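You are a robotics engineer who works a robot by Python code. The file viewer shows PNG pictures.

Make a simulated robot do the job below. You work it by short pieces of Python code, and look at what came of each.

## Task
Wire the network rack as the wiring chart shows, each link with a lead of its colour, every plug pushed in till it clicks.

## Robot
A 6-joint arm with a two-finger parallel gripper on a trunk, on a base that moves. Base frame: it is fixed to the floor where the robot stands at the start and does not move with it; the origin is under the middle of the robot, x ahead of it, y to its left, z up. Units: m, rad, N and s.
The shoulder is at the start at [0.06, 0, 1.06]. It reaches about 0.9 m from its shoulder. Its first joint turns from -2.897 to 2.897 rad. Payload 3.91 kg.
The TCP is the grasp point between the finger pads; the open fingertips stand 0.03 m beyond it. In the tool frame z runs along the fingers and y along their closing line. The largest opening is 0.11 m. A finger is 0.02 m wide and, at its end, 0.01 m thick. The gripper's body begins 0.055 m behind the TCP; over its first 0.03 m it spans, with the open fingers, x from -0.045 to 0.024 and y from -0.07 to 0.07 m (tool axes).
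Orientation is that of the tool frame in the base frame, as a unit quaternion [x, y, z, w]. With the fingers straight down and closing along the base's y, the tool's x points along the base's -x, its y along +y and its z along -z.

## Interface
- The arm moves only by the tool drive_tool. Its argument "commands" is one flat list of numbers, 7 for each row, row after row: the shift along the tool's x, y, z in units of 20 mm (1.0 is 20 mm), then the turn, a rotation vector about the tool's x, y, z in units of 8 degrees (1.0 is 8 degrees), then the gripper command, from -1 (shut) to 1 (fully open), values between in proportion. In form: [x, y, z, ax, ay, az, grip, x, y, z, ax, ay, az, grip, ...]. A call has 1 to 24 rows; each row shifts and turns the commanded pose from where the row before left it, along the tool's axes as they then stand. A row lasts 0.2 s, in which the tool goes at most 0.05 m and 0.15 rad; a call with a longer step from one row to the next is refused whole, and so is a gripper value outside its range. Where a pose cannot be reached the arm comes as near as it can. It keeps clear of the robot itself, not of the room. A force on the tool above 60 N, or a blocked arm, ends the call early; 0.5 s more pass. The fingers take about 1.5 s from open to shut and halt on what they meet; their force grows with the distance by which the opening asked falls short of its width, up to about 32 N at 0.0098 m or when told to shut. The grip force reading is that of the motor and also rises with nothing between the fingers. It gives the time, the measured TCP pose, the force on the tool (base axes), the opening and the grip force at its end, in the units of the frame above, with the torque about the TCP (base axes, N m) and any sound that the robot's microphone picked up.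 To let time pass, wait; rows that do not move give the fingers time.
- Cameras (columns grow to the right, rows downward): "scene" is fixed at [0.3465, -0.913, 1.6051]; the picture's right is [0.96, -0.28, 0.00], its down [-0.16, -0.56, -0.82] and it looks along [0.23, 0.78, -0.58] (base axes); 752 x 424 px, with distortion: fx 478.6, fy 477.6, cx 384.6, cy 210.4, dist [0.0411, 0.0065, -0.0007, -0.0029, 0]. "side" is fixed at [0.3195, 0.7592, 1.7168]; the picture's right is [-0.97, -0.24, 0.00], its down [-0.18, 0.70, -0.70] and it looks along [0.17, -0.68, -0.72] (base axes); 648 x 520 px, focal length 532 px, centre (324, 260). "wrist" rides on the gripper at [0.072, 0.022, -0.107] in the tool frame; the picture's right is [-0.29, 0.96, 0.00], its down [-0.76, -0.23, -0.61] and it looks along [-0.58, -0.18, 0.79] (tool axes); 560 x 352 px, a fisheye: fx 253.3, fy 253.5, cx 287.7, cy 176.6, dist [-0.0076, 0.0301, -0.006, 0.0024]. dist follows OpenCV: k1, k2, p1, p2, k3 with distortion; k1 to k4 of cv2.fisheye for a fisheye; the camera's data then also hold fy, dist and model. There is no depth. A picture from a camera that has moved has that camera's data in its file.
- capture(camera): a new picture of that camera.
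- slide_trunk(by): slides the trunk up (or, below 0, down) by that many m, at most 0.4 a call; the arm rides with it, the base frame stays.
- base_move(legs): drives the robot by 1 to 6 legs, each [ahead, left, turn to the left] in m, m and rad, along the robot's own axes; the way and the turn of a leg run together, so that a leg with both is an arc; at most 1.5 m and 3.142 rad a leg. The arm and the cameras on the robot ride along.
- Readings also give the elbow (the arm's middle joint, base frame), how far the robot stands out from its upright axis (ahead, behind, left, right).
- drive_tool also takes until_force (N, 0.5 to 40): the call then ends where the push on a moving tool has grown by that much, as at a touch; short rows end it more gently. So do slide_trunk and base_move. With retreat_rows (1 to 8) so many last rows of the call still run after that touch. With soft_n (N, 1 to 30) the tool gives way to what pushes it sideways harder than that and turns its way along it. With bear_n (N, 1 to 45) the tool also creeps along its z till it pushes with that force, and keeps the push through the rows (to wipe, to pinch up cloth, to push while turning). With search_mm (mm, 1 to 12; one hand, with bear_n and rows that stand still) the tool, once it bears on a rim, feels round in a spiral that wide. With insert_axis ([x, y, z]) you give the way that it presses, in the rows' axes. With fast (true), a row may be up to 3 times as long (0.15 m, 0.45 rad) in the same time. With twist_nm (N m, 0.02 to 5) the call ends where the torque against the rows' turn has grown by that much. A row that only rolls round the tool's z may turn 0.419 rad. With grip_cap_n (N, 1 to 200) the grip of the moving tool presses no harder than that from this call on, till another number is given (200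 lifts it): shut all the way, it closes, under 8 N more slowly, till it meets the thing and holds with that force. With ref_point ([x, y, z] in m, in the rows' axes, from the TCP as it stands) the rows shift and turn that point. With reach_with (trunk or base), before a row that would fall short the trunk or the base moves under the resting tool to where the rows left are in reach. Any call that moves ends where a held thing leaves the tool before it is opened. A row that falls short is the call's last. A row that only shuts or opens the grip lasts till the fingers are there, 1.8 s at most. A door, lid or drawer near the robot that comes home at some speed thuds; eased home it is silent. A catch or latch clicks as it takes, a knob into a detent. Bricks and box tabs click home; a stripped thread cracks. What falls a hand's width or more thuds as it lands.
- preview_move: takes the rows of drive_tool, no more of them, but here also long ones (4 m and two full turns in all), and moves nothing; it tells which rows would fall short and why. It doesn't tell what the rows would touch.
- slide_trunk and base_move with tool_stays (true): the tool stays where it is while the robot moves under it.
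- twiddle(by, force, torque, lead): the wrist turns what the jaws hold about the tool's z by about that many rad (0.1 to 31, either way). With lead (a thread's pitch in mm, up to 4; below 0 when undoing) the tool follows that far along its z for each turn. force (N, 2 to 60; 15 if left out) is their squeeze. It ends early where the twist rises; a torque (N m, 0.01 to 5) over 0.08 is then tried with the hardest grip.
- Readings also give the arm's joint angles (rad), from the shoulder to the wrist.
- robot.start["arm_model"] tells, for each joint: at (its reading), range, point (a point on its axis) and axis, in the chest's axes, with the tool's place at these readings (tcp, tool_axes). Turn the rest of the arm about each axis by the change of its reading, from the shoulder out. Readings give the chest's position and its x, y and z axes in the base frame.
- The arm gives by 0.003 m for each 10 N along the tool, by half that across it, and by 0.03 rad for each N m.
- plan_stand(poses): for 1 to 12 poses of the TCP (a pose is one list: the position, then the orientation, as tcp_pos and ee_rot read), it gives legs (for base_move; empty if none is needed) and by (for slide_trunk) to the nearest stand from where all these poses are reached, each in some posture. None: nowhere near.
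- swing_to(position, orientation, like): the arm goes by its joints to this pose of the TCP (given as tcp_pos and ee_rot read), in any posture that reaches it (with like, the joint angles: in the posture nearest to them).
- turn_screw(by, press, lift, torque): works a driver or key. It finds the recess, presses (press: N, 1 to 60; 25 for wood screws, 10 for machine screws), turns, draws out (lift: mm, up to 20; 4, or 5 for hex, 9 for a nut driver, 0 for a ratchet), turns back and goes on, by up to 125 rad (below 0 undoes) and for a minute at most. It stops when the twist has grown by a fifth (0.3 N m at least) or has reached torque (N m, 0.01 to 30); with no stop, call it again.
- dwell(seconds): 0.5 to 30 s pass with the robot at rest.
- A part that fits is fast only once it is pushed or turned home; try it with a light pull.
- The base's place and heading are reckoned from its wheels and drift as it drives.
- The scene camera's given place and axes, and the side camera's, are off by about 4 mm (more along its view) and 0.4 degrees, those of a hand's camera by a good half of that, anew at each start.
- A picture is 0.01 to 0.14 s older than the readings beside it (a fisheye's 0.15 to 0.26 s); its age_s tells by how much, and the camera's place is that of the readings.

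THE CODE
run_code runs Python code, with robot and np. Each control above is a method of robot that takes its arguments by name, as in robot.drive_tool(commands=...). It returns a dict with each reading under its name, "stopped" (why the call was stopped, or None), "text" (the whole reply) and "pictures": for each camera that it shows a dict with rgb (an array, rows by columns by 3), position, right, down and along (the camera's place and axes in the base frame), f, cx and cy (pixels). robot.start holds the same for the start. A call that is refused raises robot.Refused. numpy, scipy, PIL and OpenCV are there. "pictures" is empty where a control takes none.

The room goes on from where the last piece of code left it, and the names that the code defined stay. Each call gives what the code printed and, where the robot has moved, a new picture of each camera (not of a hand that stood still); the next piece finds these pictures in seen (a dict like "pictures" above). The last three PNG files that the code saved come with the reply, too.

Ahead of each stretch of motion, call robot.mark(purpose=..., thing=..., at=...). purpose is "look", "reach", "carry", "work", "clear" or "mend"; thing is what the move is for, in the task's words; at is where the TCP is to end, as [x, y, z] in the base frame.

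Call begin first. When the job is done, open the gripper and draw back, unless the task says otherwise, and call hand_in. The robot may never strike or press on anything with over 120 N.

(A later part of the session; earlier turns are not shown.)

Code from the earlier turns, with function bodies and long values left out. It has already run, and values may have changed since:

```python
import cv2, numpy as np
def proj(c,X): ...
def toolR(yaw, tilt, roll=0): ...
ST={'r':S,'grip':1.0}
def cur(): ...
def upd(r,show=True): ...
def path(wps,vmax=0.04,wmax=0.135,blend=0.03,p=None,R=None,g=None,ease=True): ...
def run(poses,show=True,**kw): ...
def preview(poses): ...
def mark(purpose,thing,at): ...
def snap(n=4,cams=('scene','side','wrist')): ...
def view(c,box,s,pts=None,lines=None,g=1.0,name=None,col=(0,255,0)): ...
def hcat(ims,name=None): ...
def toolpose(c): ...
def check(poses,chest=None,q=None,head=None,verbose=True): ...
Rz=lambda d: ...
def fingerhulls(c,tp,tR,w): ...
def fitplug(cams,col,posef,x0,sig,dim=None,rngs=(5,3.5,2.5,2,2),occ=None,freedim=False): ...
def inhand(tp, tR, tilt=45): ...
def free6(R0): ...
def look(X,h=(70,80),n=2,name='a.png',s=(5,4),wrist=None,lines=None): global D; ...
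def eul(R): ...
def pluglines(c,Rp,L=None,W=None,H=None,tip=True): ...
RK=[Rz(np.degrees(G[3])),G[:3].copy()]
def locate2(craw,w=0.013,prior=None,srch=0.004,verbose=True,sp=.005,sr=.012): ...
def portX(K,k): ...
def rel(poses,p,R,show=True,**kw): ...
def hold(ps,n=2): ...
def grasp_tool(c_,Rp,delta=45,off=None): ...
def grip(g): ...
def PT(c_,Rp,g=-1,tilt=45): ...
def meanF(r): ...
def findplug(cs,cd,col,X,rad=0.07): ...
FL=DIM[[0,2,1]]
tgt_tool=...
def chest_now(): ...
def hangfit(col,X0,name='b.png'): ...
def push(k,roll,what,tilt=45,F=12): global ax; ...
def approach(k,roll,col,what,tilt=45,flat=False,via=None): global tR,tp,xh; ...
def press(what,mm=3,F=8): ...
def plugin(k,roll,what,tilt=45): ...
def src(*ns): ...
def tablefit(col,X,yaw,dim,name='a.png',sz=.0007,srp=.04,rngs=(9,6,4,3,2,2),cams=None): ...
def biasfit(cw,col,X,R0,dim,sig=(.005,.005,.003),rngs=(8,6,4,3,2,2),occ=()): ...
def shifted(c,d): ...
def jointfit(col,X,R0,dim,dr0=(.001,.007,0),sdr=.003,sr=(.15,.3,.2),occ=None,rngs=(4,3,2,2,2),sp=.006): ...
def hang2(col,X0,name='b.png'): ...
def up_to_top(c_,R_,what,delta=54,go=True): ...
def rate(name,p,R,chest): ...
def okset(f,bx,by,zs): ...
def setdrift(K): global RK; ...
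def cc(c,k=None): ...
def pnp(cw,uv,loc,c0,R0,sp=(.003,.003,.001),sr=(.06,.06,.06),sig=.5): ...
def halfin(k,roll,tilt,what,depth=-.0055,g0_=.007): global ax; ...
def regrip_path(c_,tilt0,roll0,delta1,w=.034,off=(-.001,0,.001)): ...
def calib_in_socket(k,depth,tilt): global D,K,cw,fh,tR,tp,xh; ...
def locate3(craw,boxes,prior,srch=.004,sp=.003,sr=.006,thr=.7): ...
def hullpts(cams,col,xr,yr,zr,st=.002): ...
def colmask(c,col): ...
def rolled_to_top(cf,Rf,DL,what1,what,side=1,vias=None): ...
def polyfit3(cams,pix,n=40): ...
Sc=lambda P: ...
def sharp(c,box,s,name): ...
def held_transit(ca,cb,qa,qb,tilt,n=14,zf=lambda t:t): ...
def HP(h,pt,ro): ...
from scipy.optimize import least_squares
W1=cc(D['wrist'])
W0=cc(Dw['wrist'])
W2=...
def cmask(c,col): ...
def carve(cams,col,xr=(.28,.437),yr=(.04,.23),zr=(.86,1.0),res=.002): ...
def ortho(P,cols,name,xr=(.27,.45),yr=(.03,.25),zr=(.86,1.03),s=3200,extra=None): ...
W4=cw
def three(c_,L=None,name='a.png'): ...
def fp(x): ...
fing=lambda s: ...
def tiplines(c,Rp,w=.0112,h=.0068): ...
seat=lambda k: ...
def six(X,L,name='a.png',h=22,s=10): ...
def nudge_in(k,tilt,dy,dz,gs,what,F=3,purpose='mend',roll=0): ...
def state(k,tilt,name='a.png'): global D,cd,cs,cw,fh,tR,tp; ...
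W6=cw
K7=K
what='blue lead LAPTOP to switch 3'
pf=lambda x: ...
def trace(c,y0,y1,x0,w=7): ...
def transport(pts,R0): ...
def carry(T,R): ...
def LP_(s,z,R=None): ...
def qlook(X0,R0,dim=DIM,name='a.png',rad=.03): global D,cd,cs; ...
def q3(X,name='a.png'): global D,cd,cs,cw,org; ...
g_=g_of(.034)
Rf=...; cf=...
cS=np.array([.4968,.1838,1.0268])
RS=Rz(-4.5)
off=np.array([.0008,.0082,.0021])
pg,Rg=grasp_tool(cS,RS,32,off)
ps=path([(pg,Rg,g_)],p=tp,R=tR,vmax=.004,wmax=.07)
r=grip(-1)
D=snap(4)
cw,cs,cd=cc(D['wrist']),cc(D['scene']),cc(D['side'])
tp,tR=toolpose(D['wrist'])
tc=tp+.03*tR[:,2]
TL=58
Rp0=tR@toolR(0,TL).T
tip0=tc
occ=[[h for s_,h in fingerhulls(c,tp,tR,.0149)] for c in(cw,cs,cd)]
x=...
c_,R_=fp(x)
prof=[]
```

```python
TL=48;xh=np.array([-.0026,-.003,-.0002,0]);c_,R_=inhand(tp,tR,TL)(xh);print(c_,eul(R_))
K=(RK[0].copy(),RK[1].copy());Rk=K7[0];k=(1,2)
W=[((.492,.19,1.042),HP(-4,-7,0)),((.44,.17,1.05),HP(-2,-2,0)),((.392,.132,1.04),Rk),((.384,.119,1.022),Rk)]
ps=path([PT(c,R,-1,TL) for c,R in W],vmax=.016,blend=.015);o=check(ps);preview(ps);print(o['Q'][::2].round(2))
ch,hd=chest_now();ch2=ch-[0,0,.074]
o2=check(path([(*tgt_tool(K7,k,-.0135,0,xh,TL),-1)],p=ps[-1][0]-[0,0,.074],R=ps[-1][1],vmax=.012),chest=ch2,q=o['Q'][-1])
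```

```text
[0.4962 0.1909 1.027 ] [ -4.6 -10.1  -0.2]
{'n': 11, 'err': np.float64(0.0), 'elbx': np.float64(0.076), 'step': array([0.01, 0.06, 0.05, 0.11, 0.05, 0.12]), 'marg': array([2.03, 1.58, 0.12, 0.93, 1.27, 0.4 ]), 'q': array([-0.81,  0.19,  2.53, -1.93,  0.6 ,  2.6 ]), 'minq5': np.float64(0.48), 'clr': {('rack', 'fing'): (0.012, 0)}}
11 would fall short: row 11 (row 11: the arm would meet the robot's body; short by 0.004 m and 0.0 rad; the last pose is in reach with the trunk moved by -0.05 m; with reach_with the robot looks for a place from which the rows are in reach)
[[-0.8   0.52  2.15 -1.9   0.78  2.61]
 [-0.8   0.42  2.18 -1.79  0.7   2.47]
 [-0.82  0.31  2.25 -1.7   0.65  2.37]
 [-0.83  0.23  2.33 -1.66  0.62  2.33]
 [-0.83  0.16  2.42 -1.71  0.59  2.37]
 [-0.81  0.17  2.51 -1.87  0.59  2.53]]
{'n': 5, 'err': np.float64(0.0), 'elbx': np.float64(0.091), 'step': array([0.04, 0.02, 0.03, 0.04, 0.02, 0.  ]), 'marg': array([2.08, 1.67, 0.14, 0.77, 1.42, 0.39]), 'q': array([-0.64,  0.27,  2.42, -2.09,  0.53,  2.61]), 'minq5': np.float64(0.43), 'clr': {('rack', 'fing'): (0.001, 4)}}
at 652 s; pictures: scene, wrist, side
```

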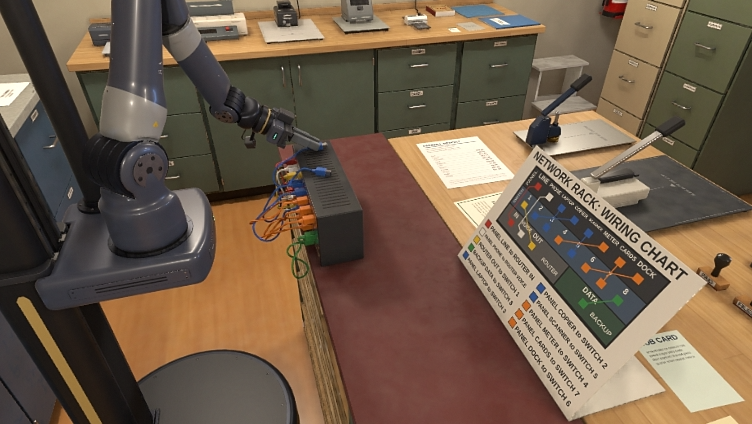

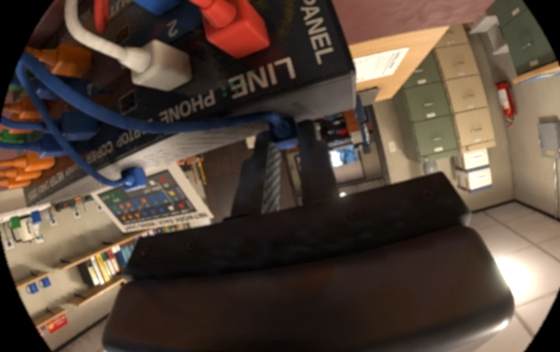

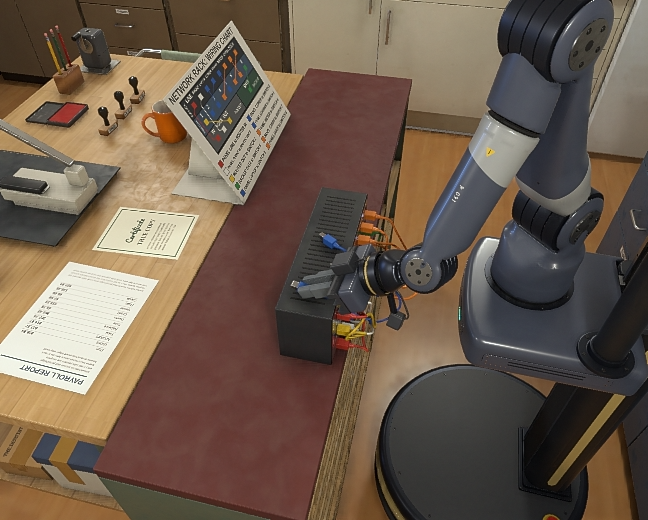

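```python
W=[((.492,.19,1.042),HP(-4,-7,0)),((.44,.168,1.055),HP(-2,-2,0)),((.386,.12,1.055),Rk)]
ps=path([PT(c,R,-1,TL) for c,R in W],vmax=.016,blend=.015);o=check(ps);preview(ps)
mark('carry',what,tgt_tool(K7,k,.007,0,xh,TL)[0]);r=run(hold(ps,2))
look(np.array([.42,.11,1.0]),h=(55,45),s=(5,4.5))
cw=cc(D['wrist']);W9=cw;view(cw,(130,0,460,190),4,g=.55,name='b.png')
```

```text
{'n': 11, 'err': np.float64(0.0), 'elbx': np.float64(0.043), 'step': array([0.01, 0.06, 0.04, 0.07, 0.04, 0.08]), 'marg': array([2.04, 1.48, 0.17, 1.  , 1.26, 0.45]), 'q': array([-0.8 ,  0.01,  2.49, -1.6 ,  0.55,  2.2 ]), 'minq5': np.float64(0.46), 'clr': {('rack', 'fing'): (0.012, 0)}}
11 every row is in reach
t 655.1 p [0.3665 0.1178 1.0774] F [-0.4, -0.8, 0.7] w 0.015 gf 32.8 q [-0.791, 0.012, 0.0, 2.491, -1.627, 0.543, 2.222] | stop: None ['mean force: [-0.06, -0.28, -0.36]', "joints allow a turn about the tool's z of: [0.698, -5.236]"]
boxes (237, 130, 347, 220) (288, 218, 425, 330) second starts at 554
at 655 s; pictures: scene, wrist, side, a.png, b.png
```

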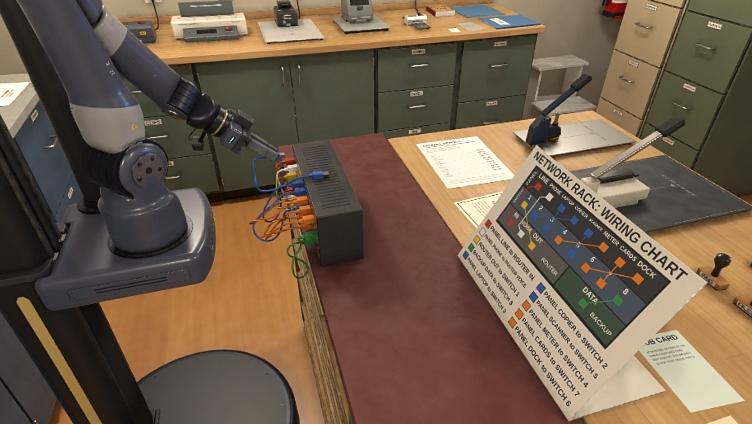

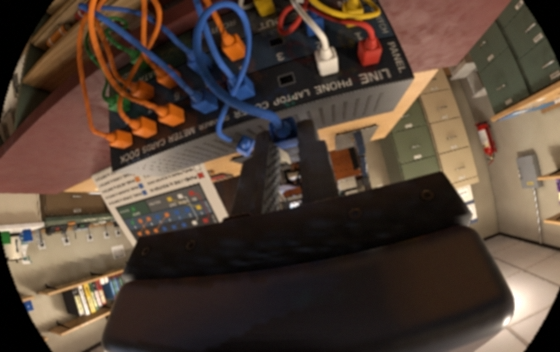

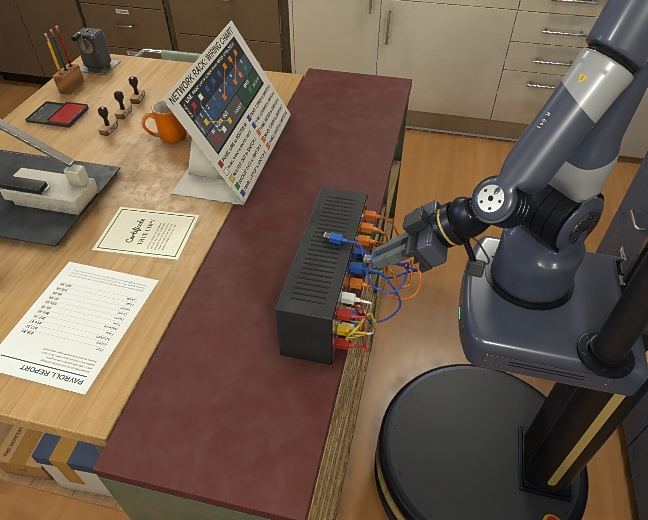

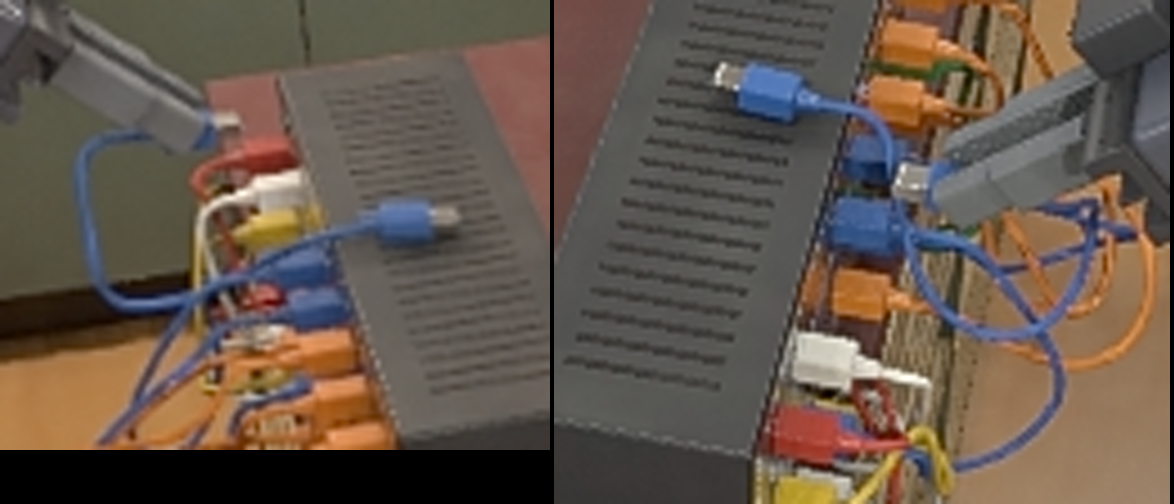

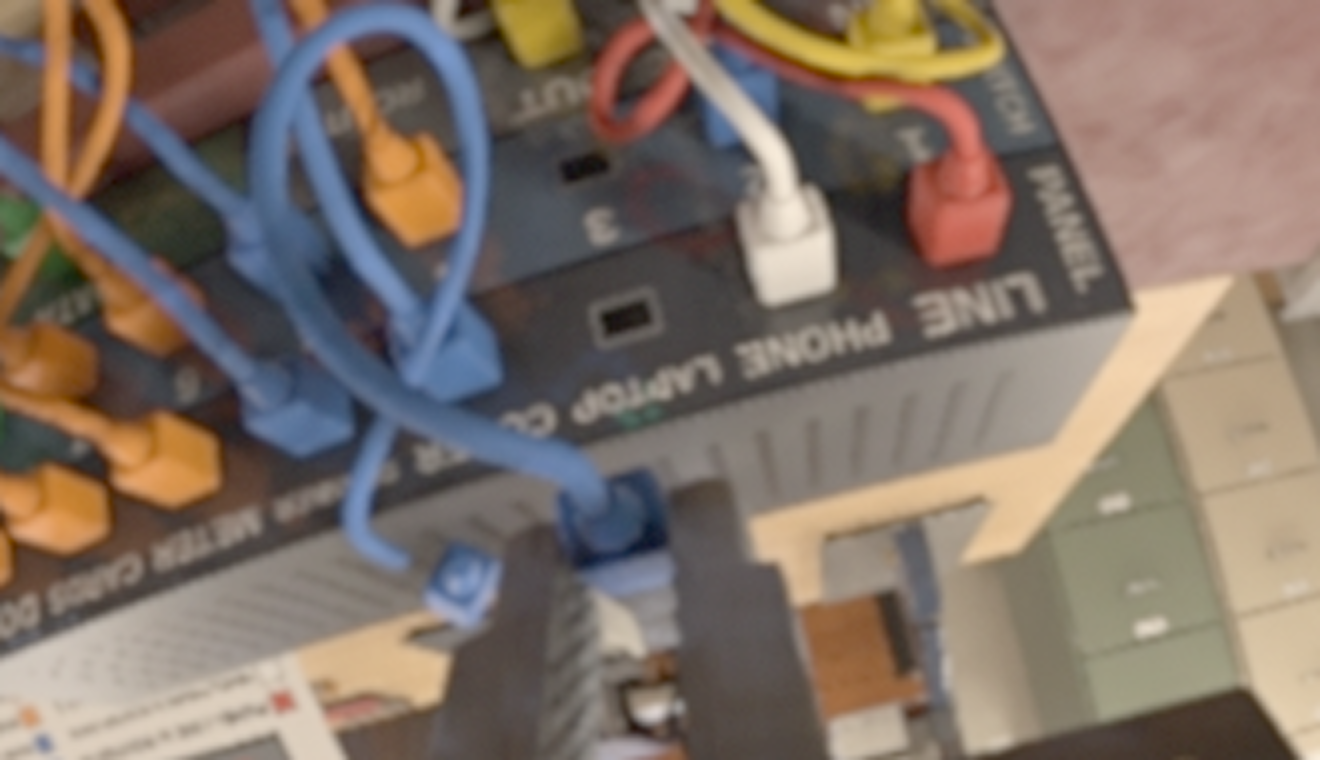

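```python
cs,cd=cc(D['scene']),cc(D['side']);tp,tR=toolpose(D['wrist'])
K=locate2(D['wrist'],w=.015);print(portX(K,k),eul(K[0]));K9=K
fh=inhand(tp,tR,TL);c_,R_=fh(xh);six(c_+R_[:,0]*.004,pluglines(c_,R_,*FL,tip=False)+tiplines(c_,R_),h=22,s=10)
hcat([view(cw,(262,0,322,50),10,g=.6),view(cd,(345,290,385,325),14,g=.7)],'b.png')
print('Q',findplug(cs,cd,'blue',np.array([.477,.06,1.028]),.025))
```

```text
patches 8 shift [ 0.0002 -0.0005  0.0011] rot [-0.     -0.0049 -0.0017] med px 0.06
[0.4415 0.1229 0.9463] [ 1.9 -0.3 -0. ]
Q (array([0.4745, 0.0557, 1.0284]), array([0.1571, 0.1857]))
at 655 s; pictures: a.png, b.png
```

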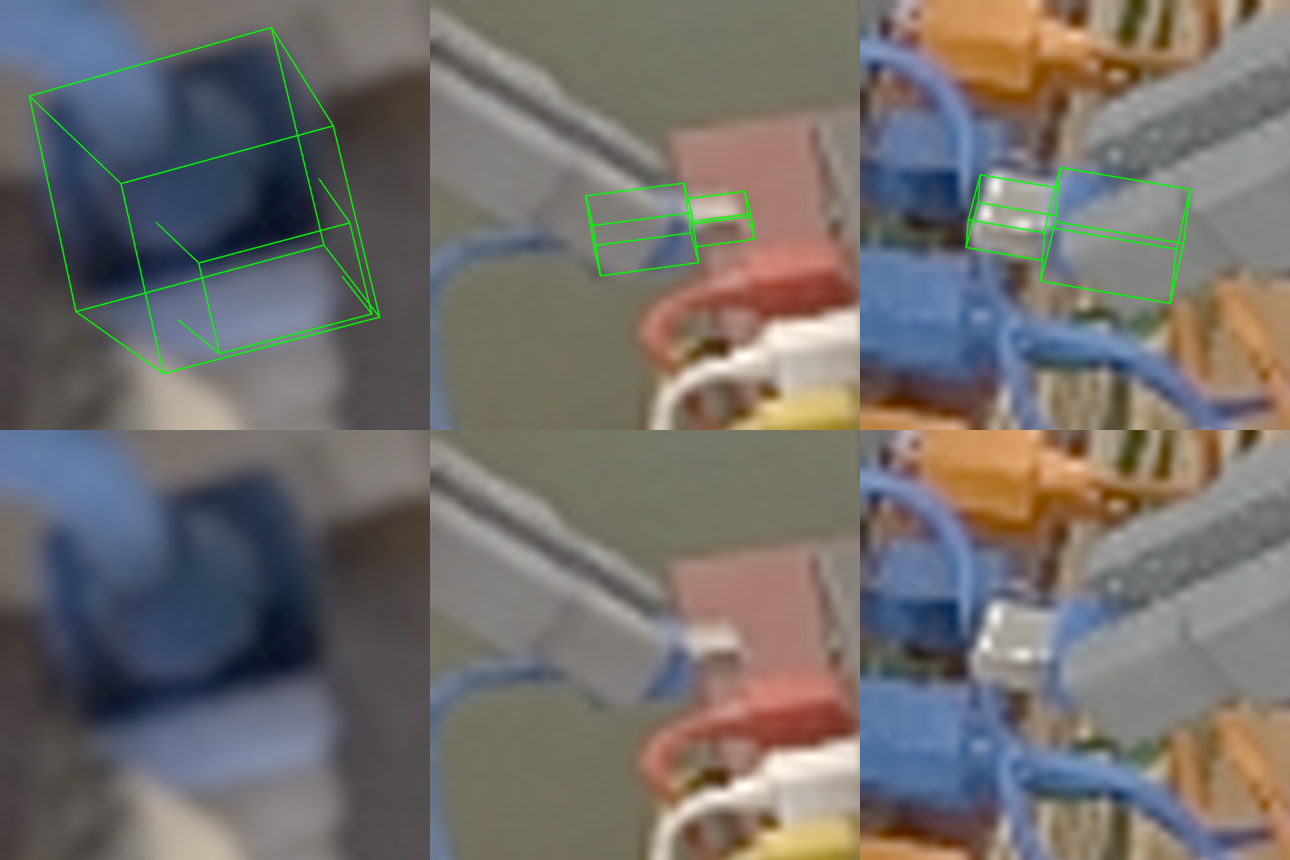

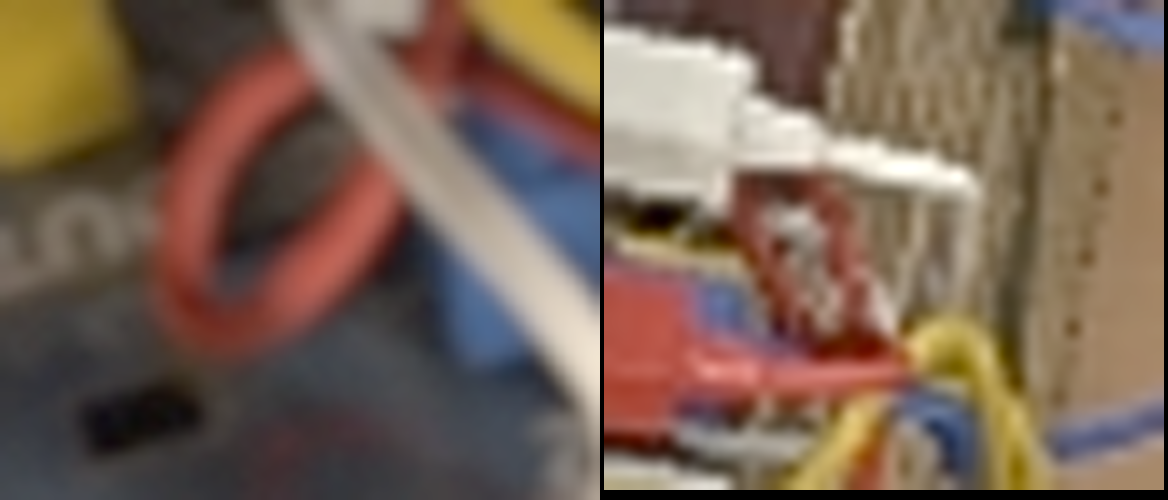

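```python
cams=[W0,W1,W2,W4,W6,W9]
G,hit,vis=carve(cams,'red',xr=(.385,.44),yr=(.11,.17),zr=(.915,.975),res=.001)
ok=(hit>=vis-0)&(vis>=5);print(ok.sum());Rk_=G[ok]
ok2=(hit>=vis-1)&(vis>=5);print(ok2.sum())
pS=portX(K,k);print('port',pS)
for y0 in np.arange(.120,.15,.003):
    m=(Rk_[:,1]>=y0)&(Rk_[:,1]<y0+.003)
    if m.any(): print(round(y0,3),'x',Rk_[m,0].min().round(3),Rk_[m,0].max().round(3),'z',np.unique(Rk_[m,2].round(3)))
ortho([G[ok2],Rk_],[(140,60,60),(255,40,40)],'a.png',xr=(.38,.45),yr=(.10,.18),zr=(.91,.98),s=7000)
```

```text
1521
5100
port [0.4415 0.1229 0.9463]
0.129 x 0.419 0.424 z [0.938 0.939 0.94  0.941 0.942 0.943]
0.132 x 0.415 0.439 z [0.926 0.927 0.928 0.929 0.93  0.931 0.932 0.933 0.934 0.935 0.936 0.937 0.938 0.939 0.94  0.941 0.942 0.943 0.957 0.958]
0.135 x 0.412 0.439 z [0.923 0.924 0.925 0.926 0.927 0.928 0.929 0.93  0.931 0.932 0.933 0.934 0.935 0.936 0.937 0.938 0.939 0.94  0.941 0.942 0.943 0.956 0.957 0.958 0.959 0.96 ]
0.138 x 0.408 0.439 z [0.923 0.924 0.925 0.926 0.927 0.928 0.929 0.93  0.931 0.932 0.933 0.934 0.935 0.936 0.937 0.938 0.939 0.94  0.941 0.942 0.956 0.957 0.958 0.959 0.96  0.961]
0.141 x 0.407 0.424 z [0.933 0.936 0.937 0.938 0.939 0.94  0.941 0.955 0.956 0.957 0.958 0.959 0.96 ]
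0.144 x 0.404 0.415 z [0.954 0.955 0.956 0.957 0.958 0.959]
0.147 x 0.405 0.412 z [0.955 0.956 0.957 0.958]
at 655 s; pictures: a.png
```

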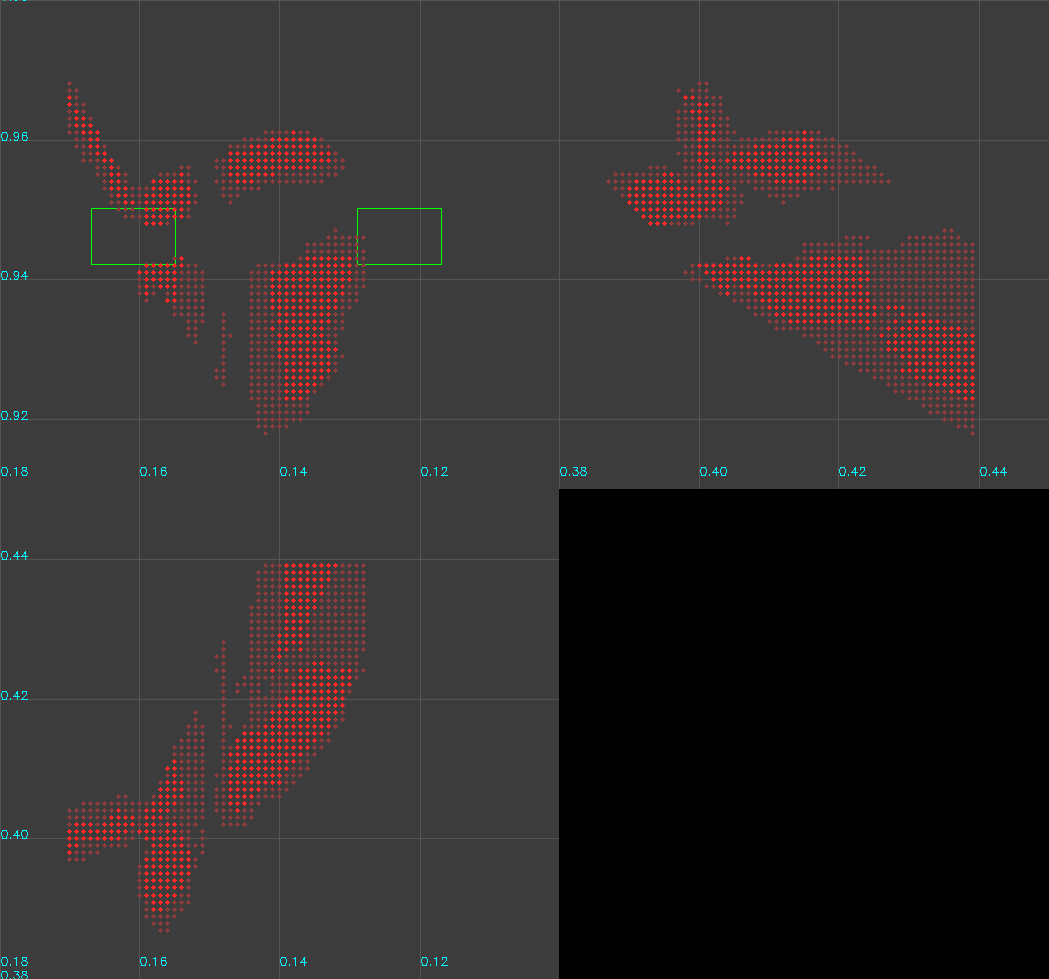

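```python
r=upd(robot.slide_trunk(by=-.058));print(r['chest position']);upd(robot.dwell(seconds=.5),False)
look(np.array([.41,.10,.99]),h=(45,40),s=(6,5.5))
cw,cs,cd=cc(D['wrist']),cc(D['scene']),cc(D['side']);view(cw,(130,0,460,190),4,g=.55,name='b.png');print('Q',findplug(cs,cd,'blue',np.array([.475,.056,1.028]),.02))
```

```text
t 656.4 p [0.3664 0.1188 1.0191] F [0.4, -0.1, 0.3] w 0.015 gf 31.7 q [-0.791, 0.009, 0.0, 2.487, -1.614, 0.543, 2.211] | stop: None []
[0.0489, 0.0038, 1.0789]
boxes (244, 141, 334, 221) (307, 225, 419, 325) second starts at 544
Q (array([0.4723, 0.0556, 1.0262]), array([0.2821, 0.3412]))
at 657 s; pictures: scene, wrist, side, a.png, b.png
```

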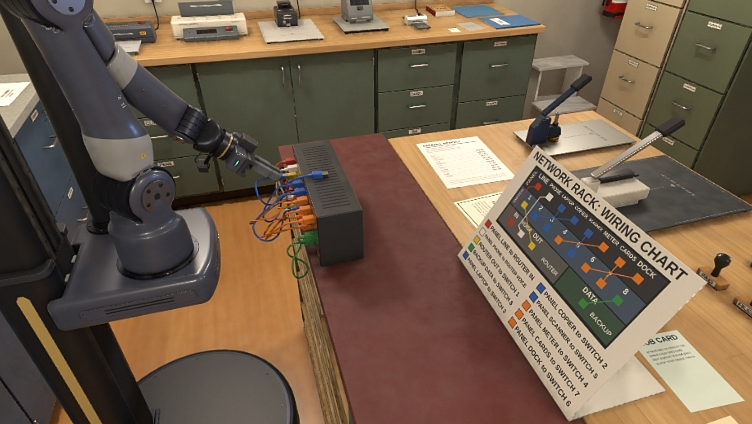

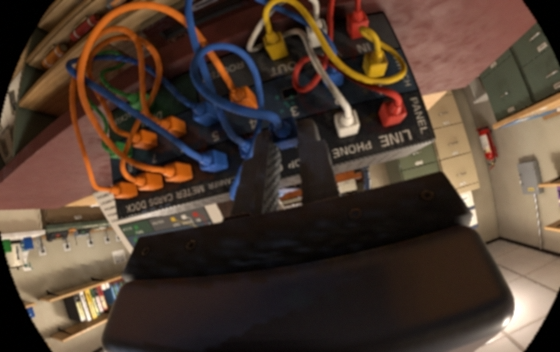

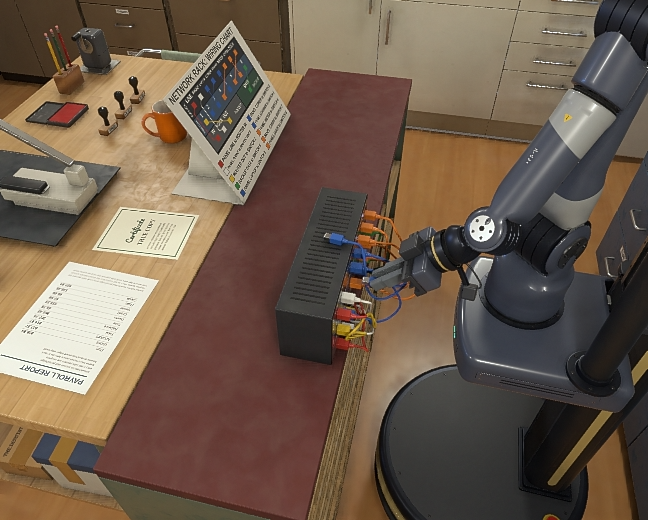

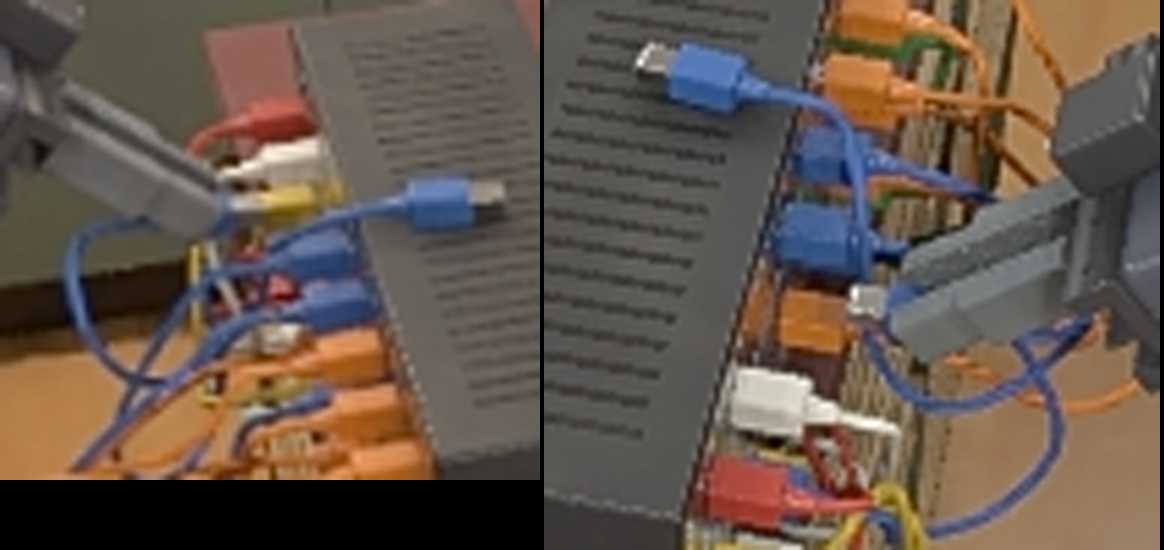

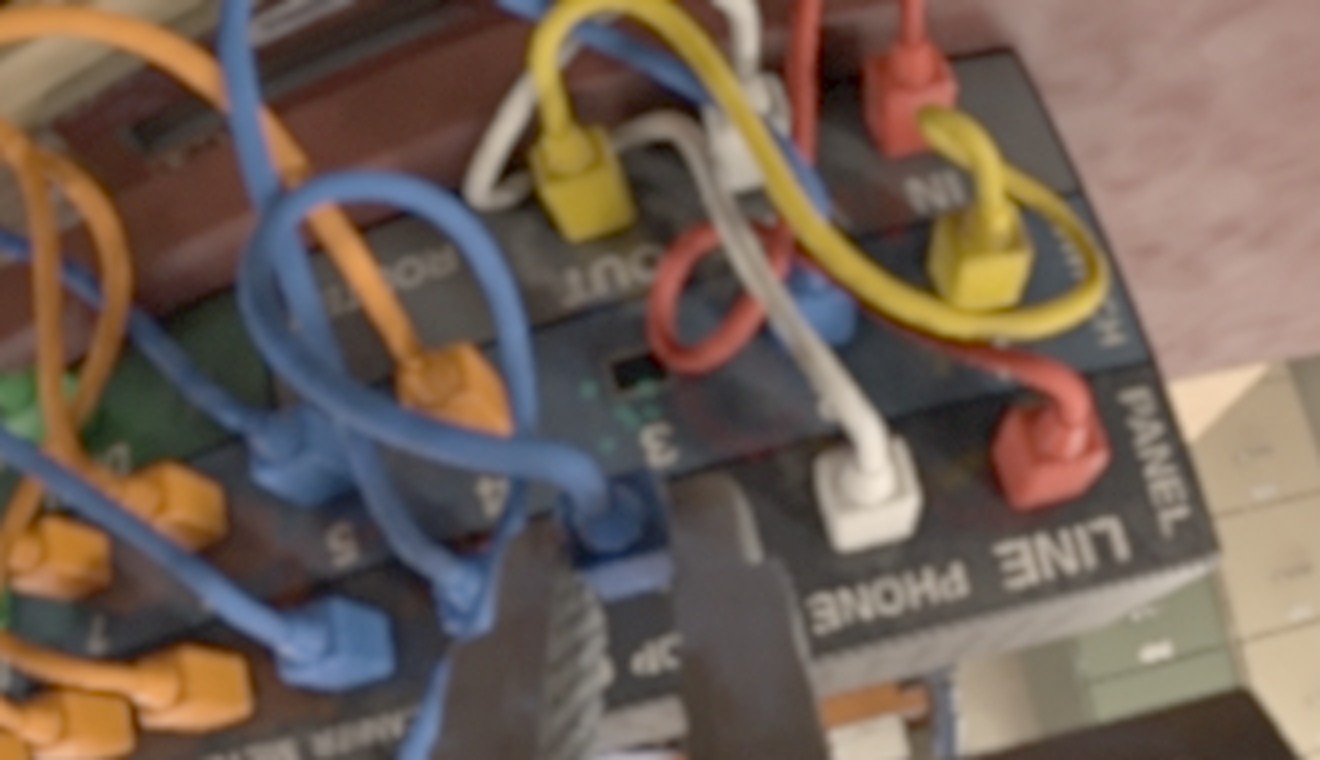

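```python
p,R=cur();print(p,ST['r']['chest position'],ST['r']['gripper_width'],ST['r']['contact_force'])
look(np.array([.40,.10,.97]),h=(80,85),n=3,name='a.png',s=(5,4))
view(cc(D['wrist']),(0,0,560,352),2.5,g=.7,name='b.png');
```

```text
[0.3659 0.1184 1.0187] [0.0489, 0.0038, 1.0789] 0.015 [-0.3, 0.1, 0.1]
boxes (205, 104, 365, 274) (268, 177, 468, 389) second starts at 804
at 657 s; pictures: a.png, b.png
```

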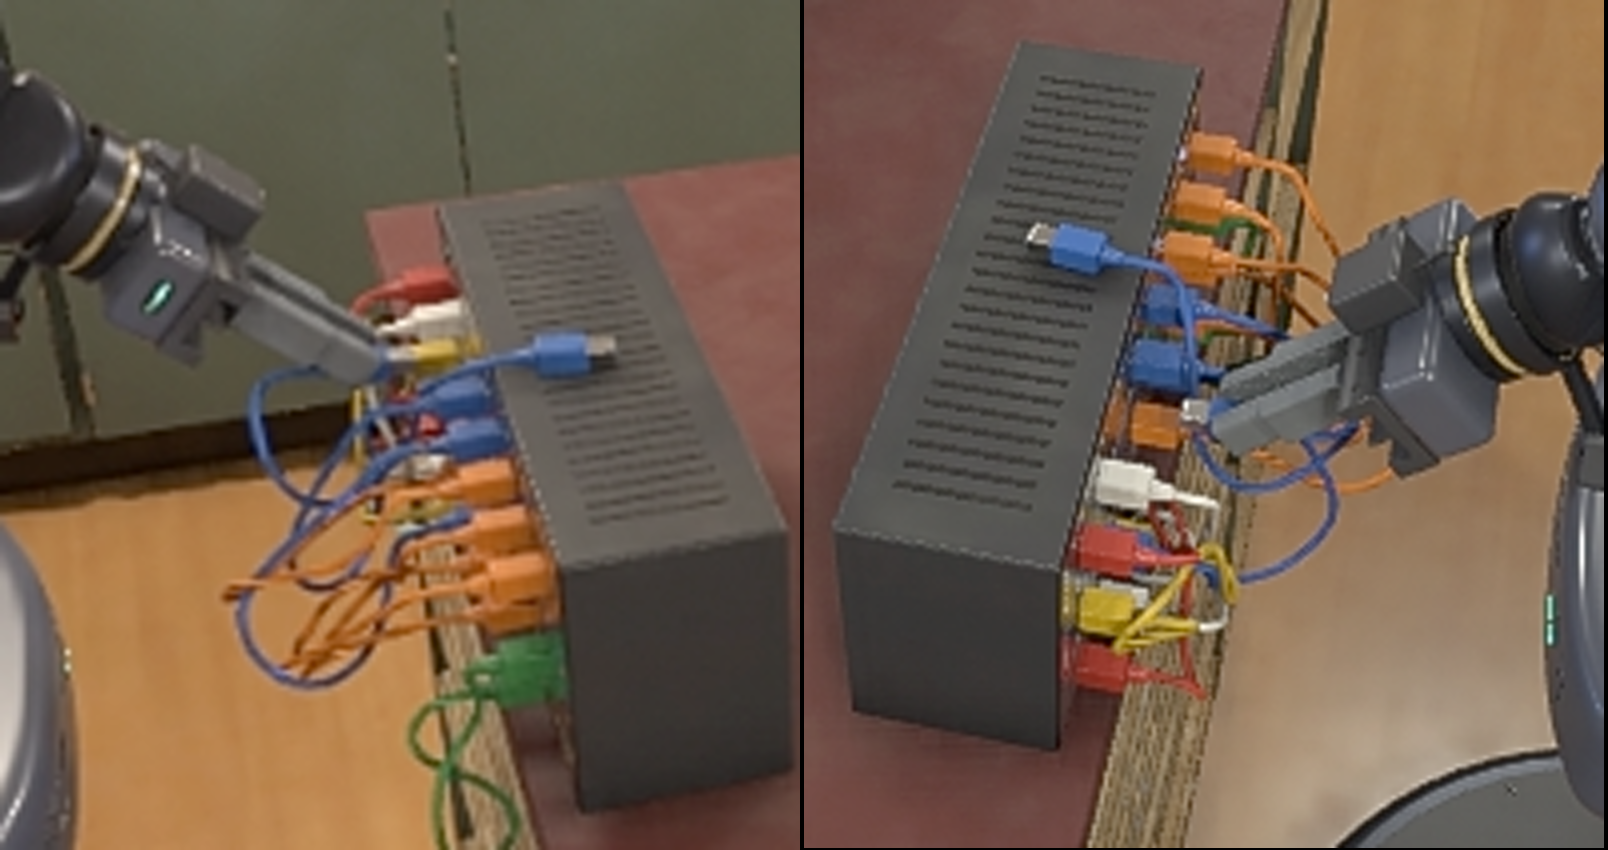

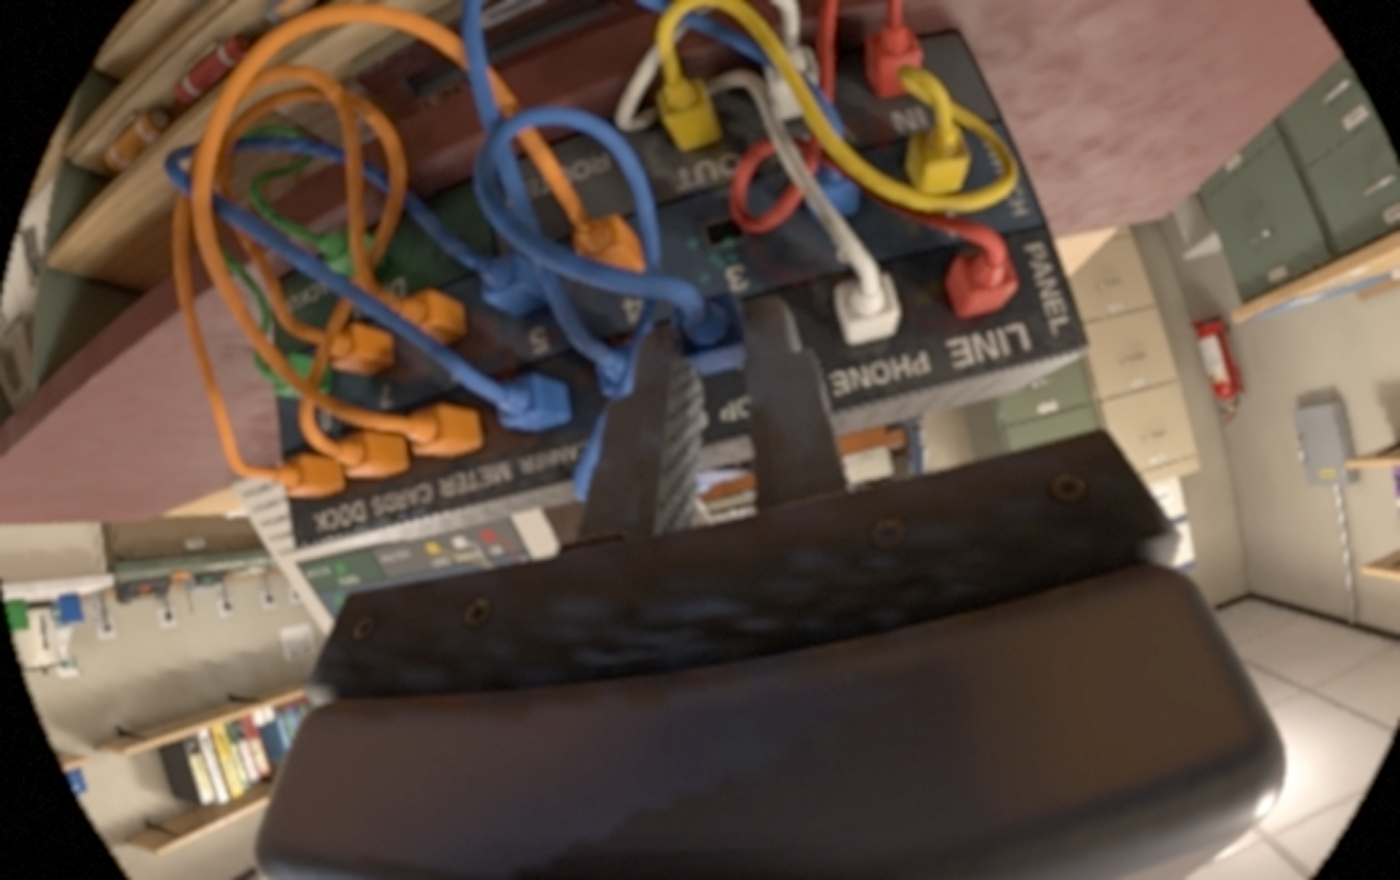

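```python
cw,cs,cd=cc(D['wrist']),cc(D['scene']),cc(D['side'])
a=view(cs,(245,160,335,245),10,g=.7);b=view(cd,(335,225,430,330),8,g=.7);hcat([a,b],'a.png')
view(cw,(170,0,370,210),5,g=.55,name='b.png')
print(a.shape)
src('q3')
```

```text
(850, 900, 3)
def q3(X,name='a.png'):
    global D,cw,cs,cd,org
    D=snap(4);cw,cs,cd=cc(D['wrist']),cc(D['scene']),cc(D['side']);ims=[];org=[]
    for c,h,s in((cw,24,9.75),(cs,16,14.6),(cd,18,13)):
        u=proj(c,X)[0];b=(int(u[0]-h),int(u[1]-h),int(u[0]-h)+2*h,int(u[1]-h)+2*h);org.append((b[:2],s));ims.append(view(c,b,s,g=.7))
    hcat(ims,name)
at 657 s; pictures: a.png, b.png
```

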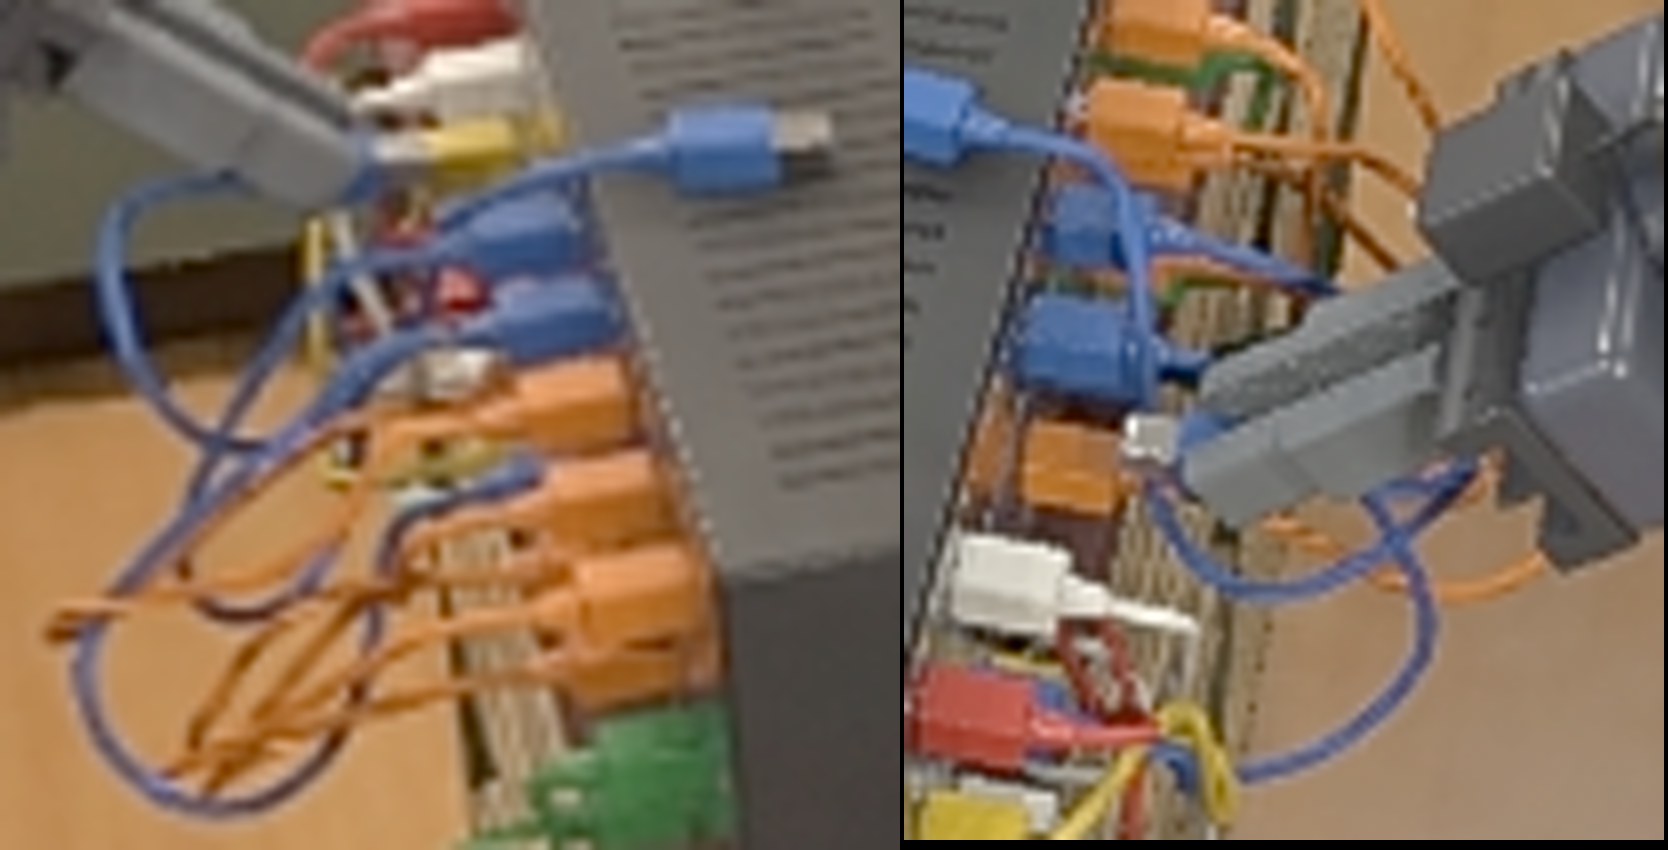

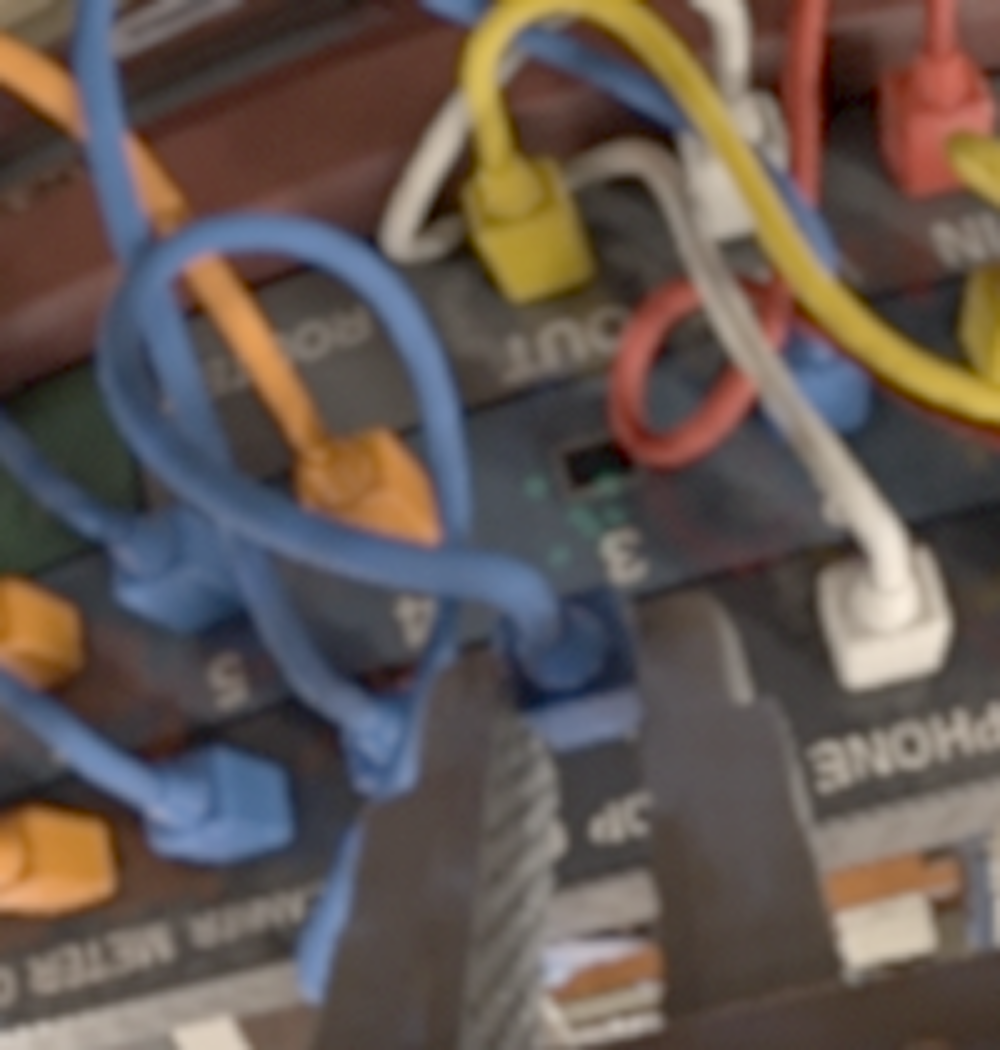

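```python
from scipy.interpolate import splprep,splev,CubicSpline
def uv(pts,o,s,x0=0): return (np.array(pts,float)-[x0,0]+.5)/s-.5+o
S_=uv([(240,178),(150,190),(112,240),(110,310),(150,400),(200,440),(270,450),(440,215),(500,185),(600,160),(660,152)],(245,160),10)
D_=uv([(990,125),(1080,148),(1125,200),(1140,300),(1142,400),(1160,490),(1190,560),(1250,595),(1330,580),(1400,540),(1465,475)],(335,225),8,904)
W_=uv([(440,630),(455,520),(435,380),(370,270),(270,230),(170,260),(115,350),(150,450),(260,530),(430,575),(530,595)],(170,0),5)
tp,tR=toolpose(D['wrist']);c_,R_=inhand(tp,tR,TL)(xh);print(c_)
X0=np.array([c_-R_[:,0]*.02,[.345,.115,.995],[.33,.095,.98],[.345,.08,.955],[.375,.095,.945],[.40,.105,.965],[.41,.095,.997],[.42,.07,1.015],[.452,.056,1.026]])
def curve(X,n=200): return CubicSpline(np.arange(len(X)),X)(np.linspace(0,len(X)-1,n))
def f(x):
    X=x.reshape(-1,3);C=curve(X,400);r=[]
    for c,U in((cs,S_),(cd,D_),(cw,W_)):
        P_=proj(c,C);r.append(np.linalg.norm(P_[None]-U[:,None],axis=2).min(1))
    return np.r_[np.concatenate(r),((X-X0)/.01).ravel(),(X[0]-X0[0])/.0005,(np.diff(X,2,axis=0)/.02).ravel()]
s=least_squares(f,X0.ravel(),x_scale=.002);C=curve(s.x.reshape(-1,3),41);print(C.round(3)[::2],np.linalg.norm(np.diff(C,axis=0),axis=1).sum(),s.fun[:33].round(1))
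a=view(cs,(245,160,335,245),6,g=.7,lines=[C]);b=view(cd,(335,225,430,330),5,g=.7,lines=[C]);c3=view(cw,(170,0,370,210),2.5,g=.55,lines=[C]);hcat([a,b,c3],'a.png');
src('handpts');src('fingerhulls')
```

```text
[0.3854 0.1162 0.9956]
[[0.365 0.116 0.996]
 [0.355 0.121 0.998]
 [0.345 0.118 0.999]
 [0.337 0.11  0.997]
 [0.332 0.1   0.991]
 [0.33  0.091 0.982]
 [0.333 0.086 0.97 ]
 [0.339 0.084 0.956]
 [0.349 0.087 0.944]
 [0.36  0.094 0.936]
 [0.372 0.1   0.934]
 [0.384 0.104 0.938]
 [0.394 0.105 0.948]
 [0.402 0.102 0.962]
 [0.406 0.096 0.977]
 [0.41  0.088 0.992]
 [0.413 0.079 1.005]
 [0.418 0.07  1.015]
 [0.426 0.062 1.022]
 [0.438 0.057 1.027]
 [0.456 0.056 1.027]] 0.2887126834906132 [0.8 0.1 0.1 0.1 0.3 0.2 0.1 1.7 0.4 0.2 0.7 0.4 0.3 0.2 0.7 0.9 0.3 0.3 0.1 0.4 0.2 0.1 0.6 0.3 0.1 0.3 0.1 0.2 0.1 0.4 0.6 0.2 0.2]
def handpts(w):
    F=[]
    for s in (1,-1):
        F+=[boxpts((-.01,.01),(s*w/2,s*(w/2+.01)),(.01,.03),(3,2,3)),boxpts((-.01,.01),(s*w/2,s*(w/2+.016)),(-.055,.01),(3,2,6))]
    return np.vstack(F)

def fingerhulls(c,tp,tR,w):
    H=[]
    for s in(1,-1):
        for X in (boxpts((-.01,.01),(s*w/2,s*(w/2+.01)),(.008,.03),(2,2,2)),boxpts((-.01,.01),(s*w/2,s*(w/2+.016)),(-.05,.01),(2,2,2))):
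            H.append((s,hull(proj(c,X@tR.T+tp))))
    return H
at 657 s; pictures: a.png
```

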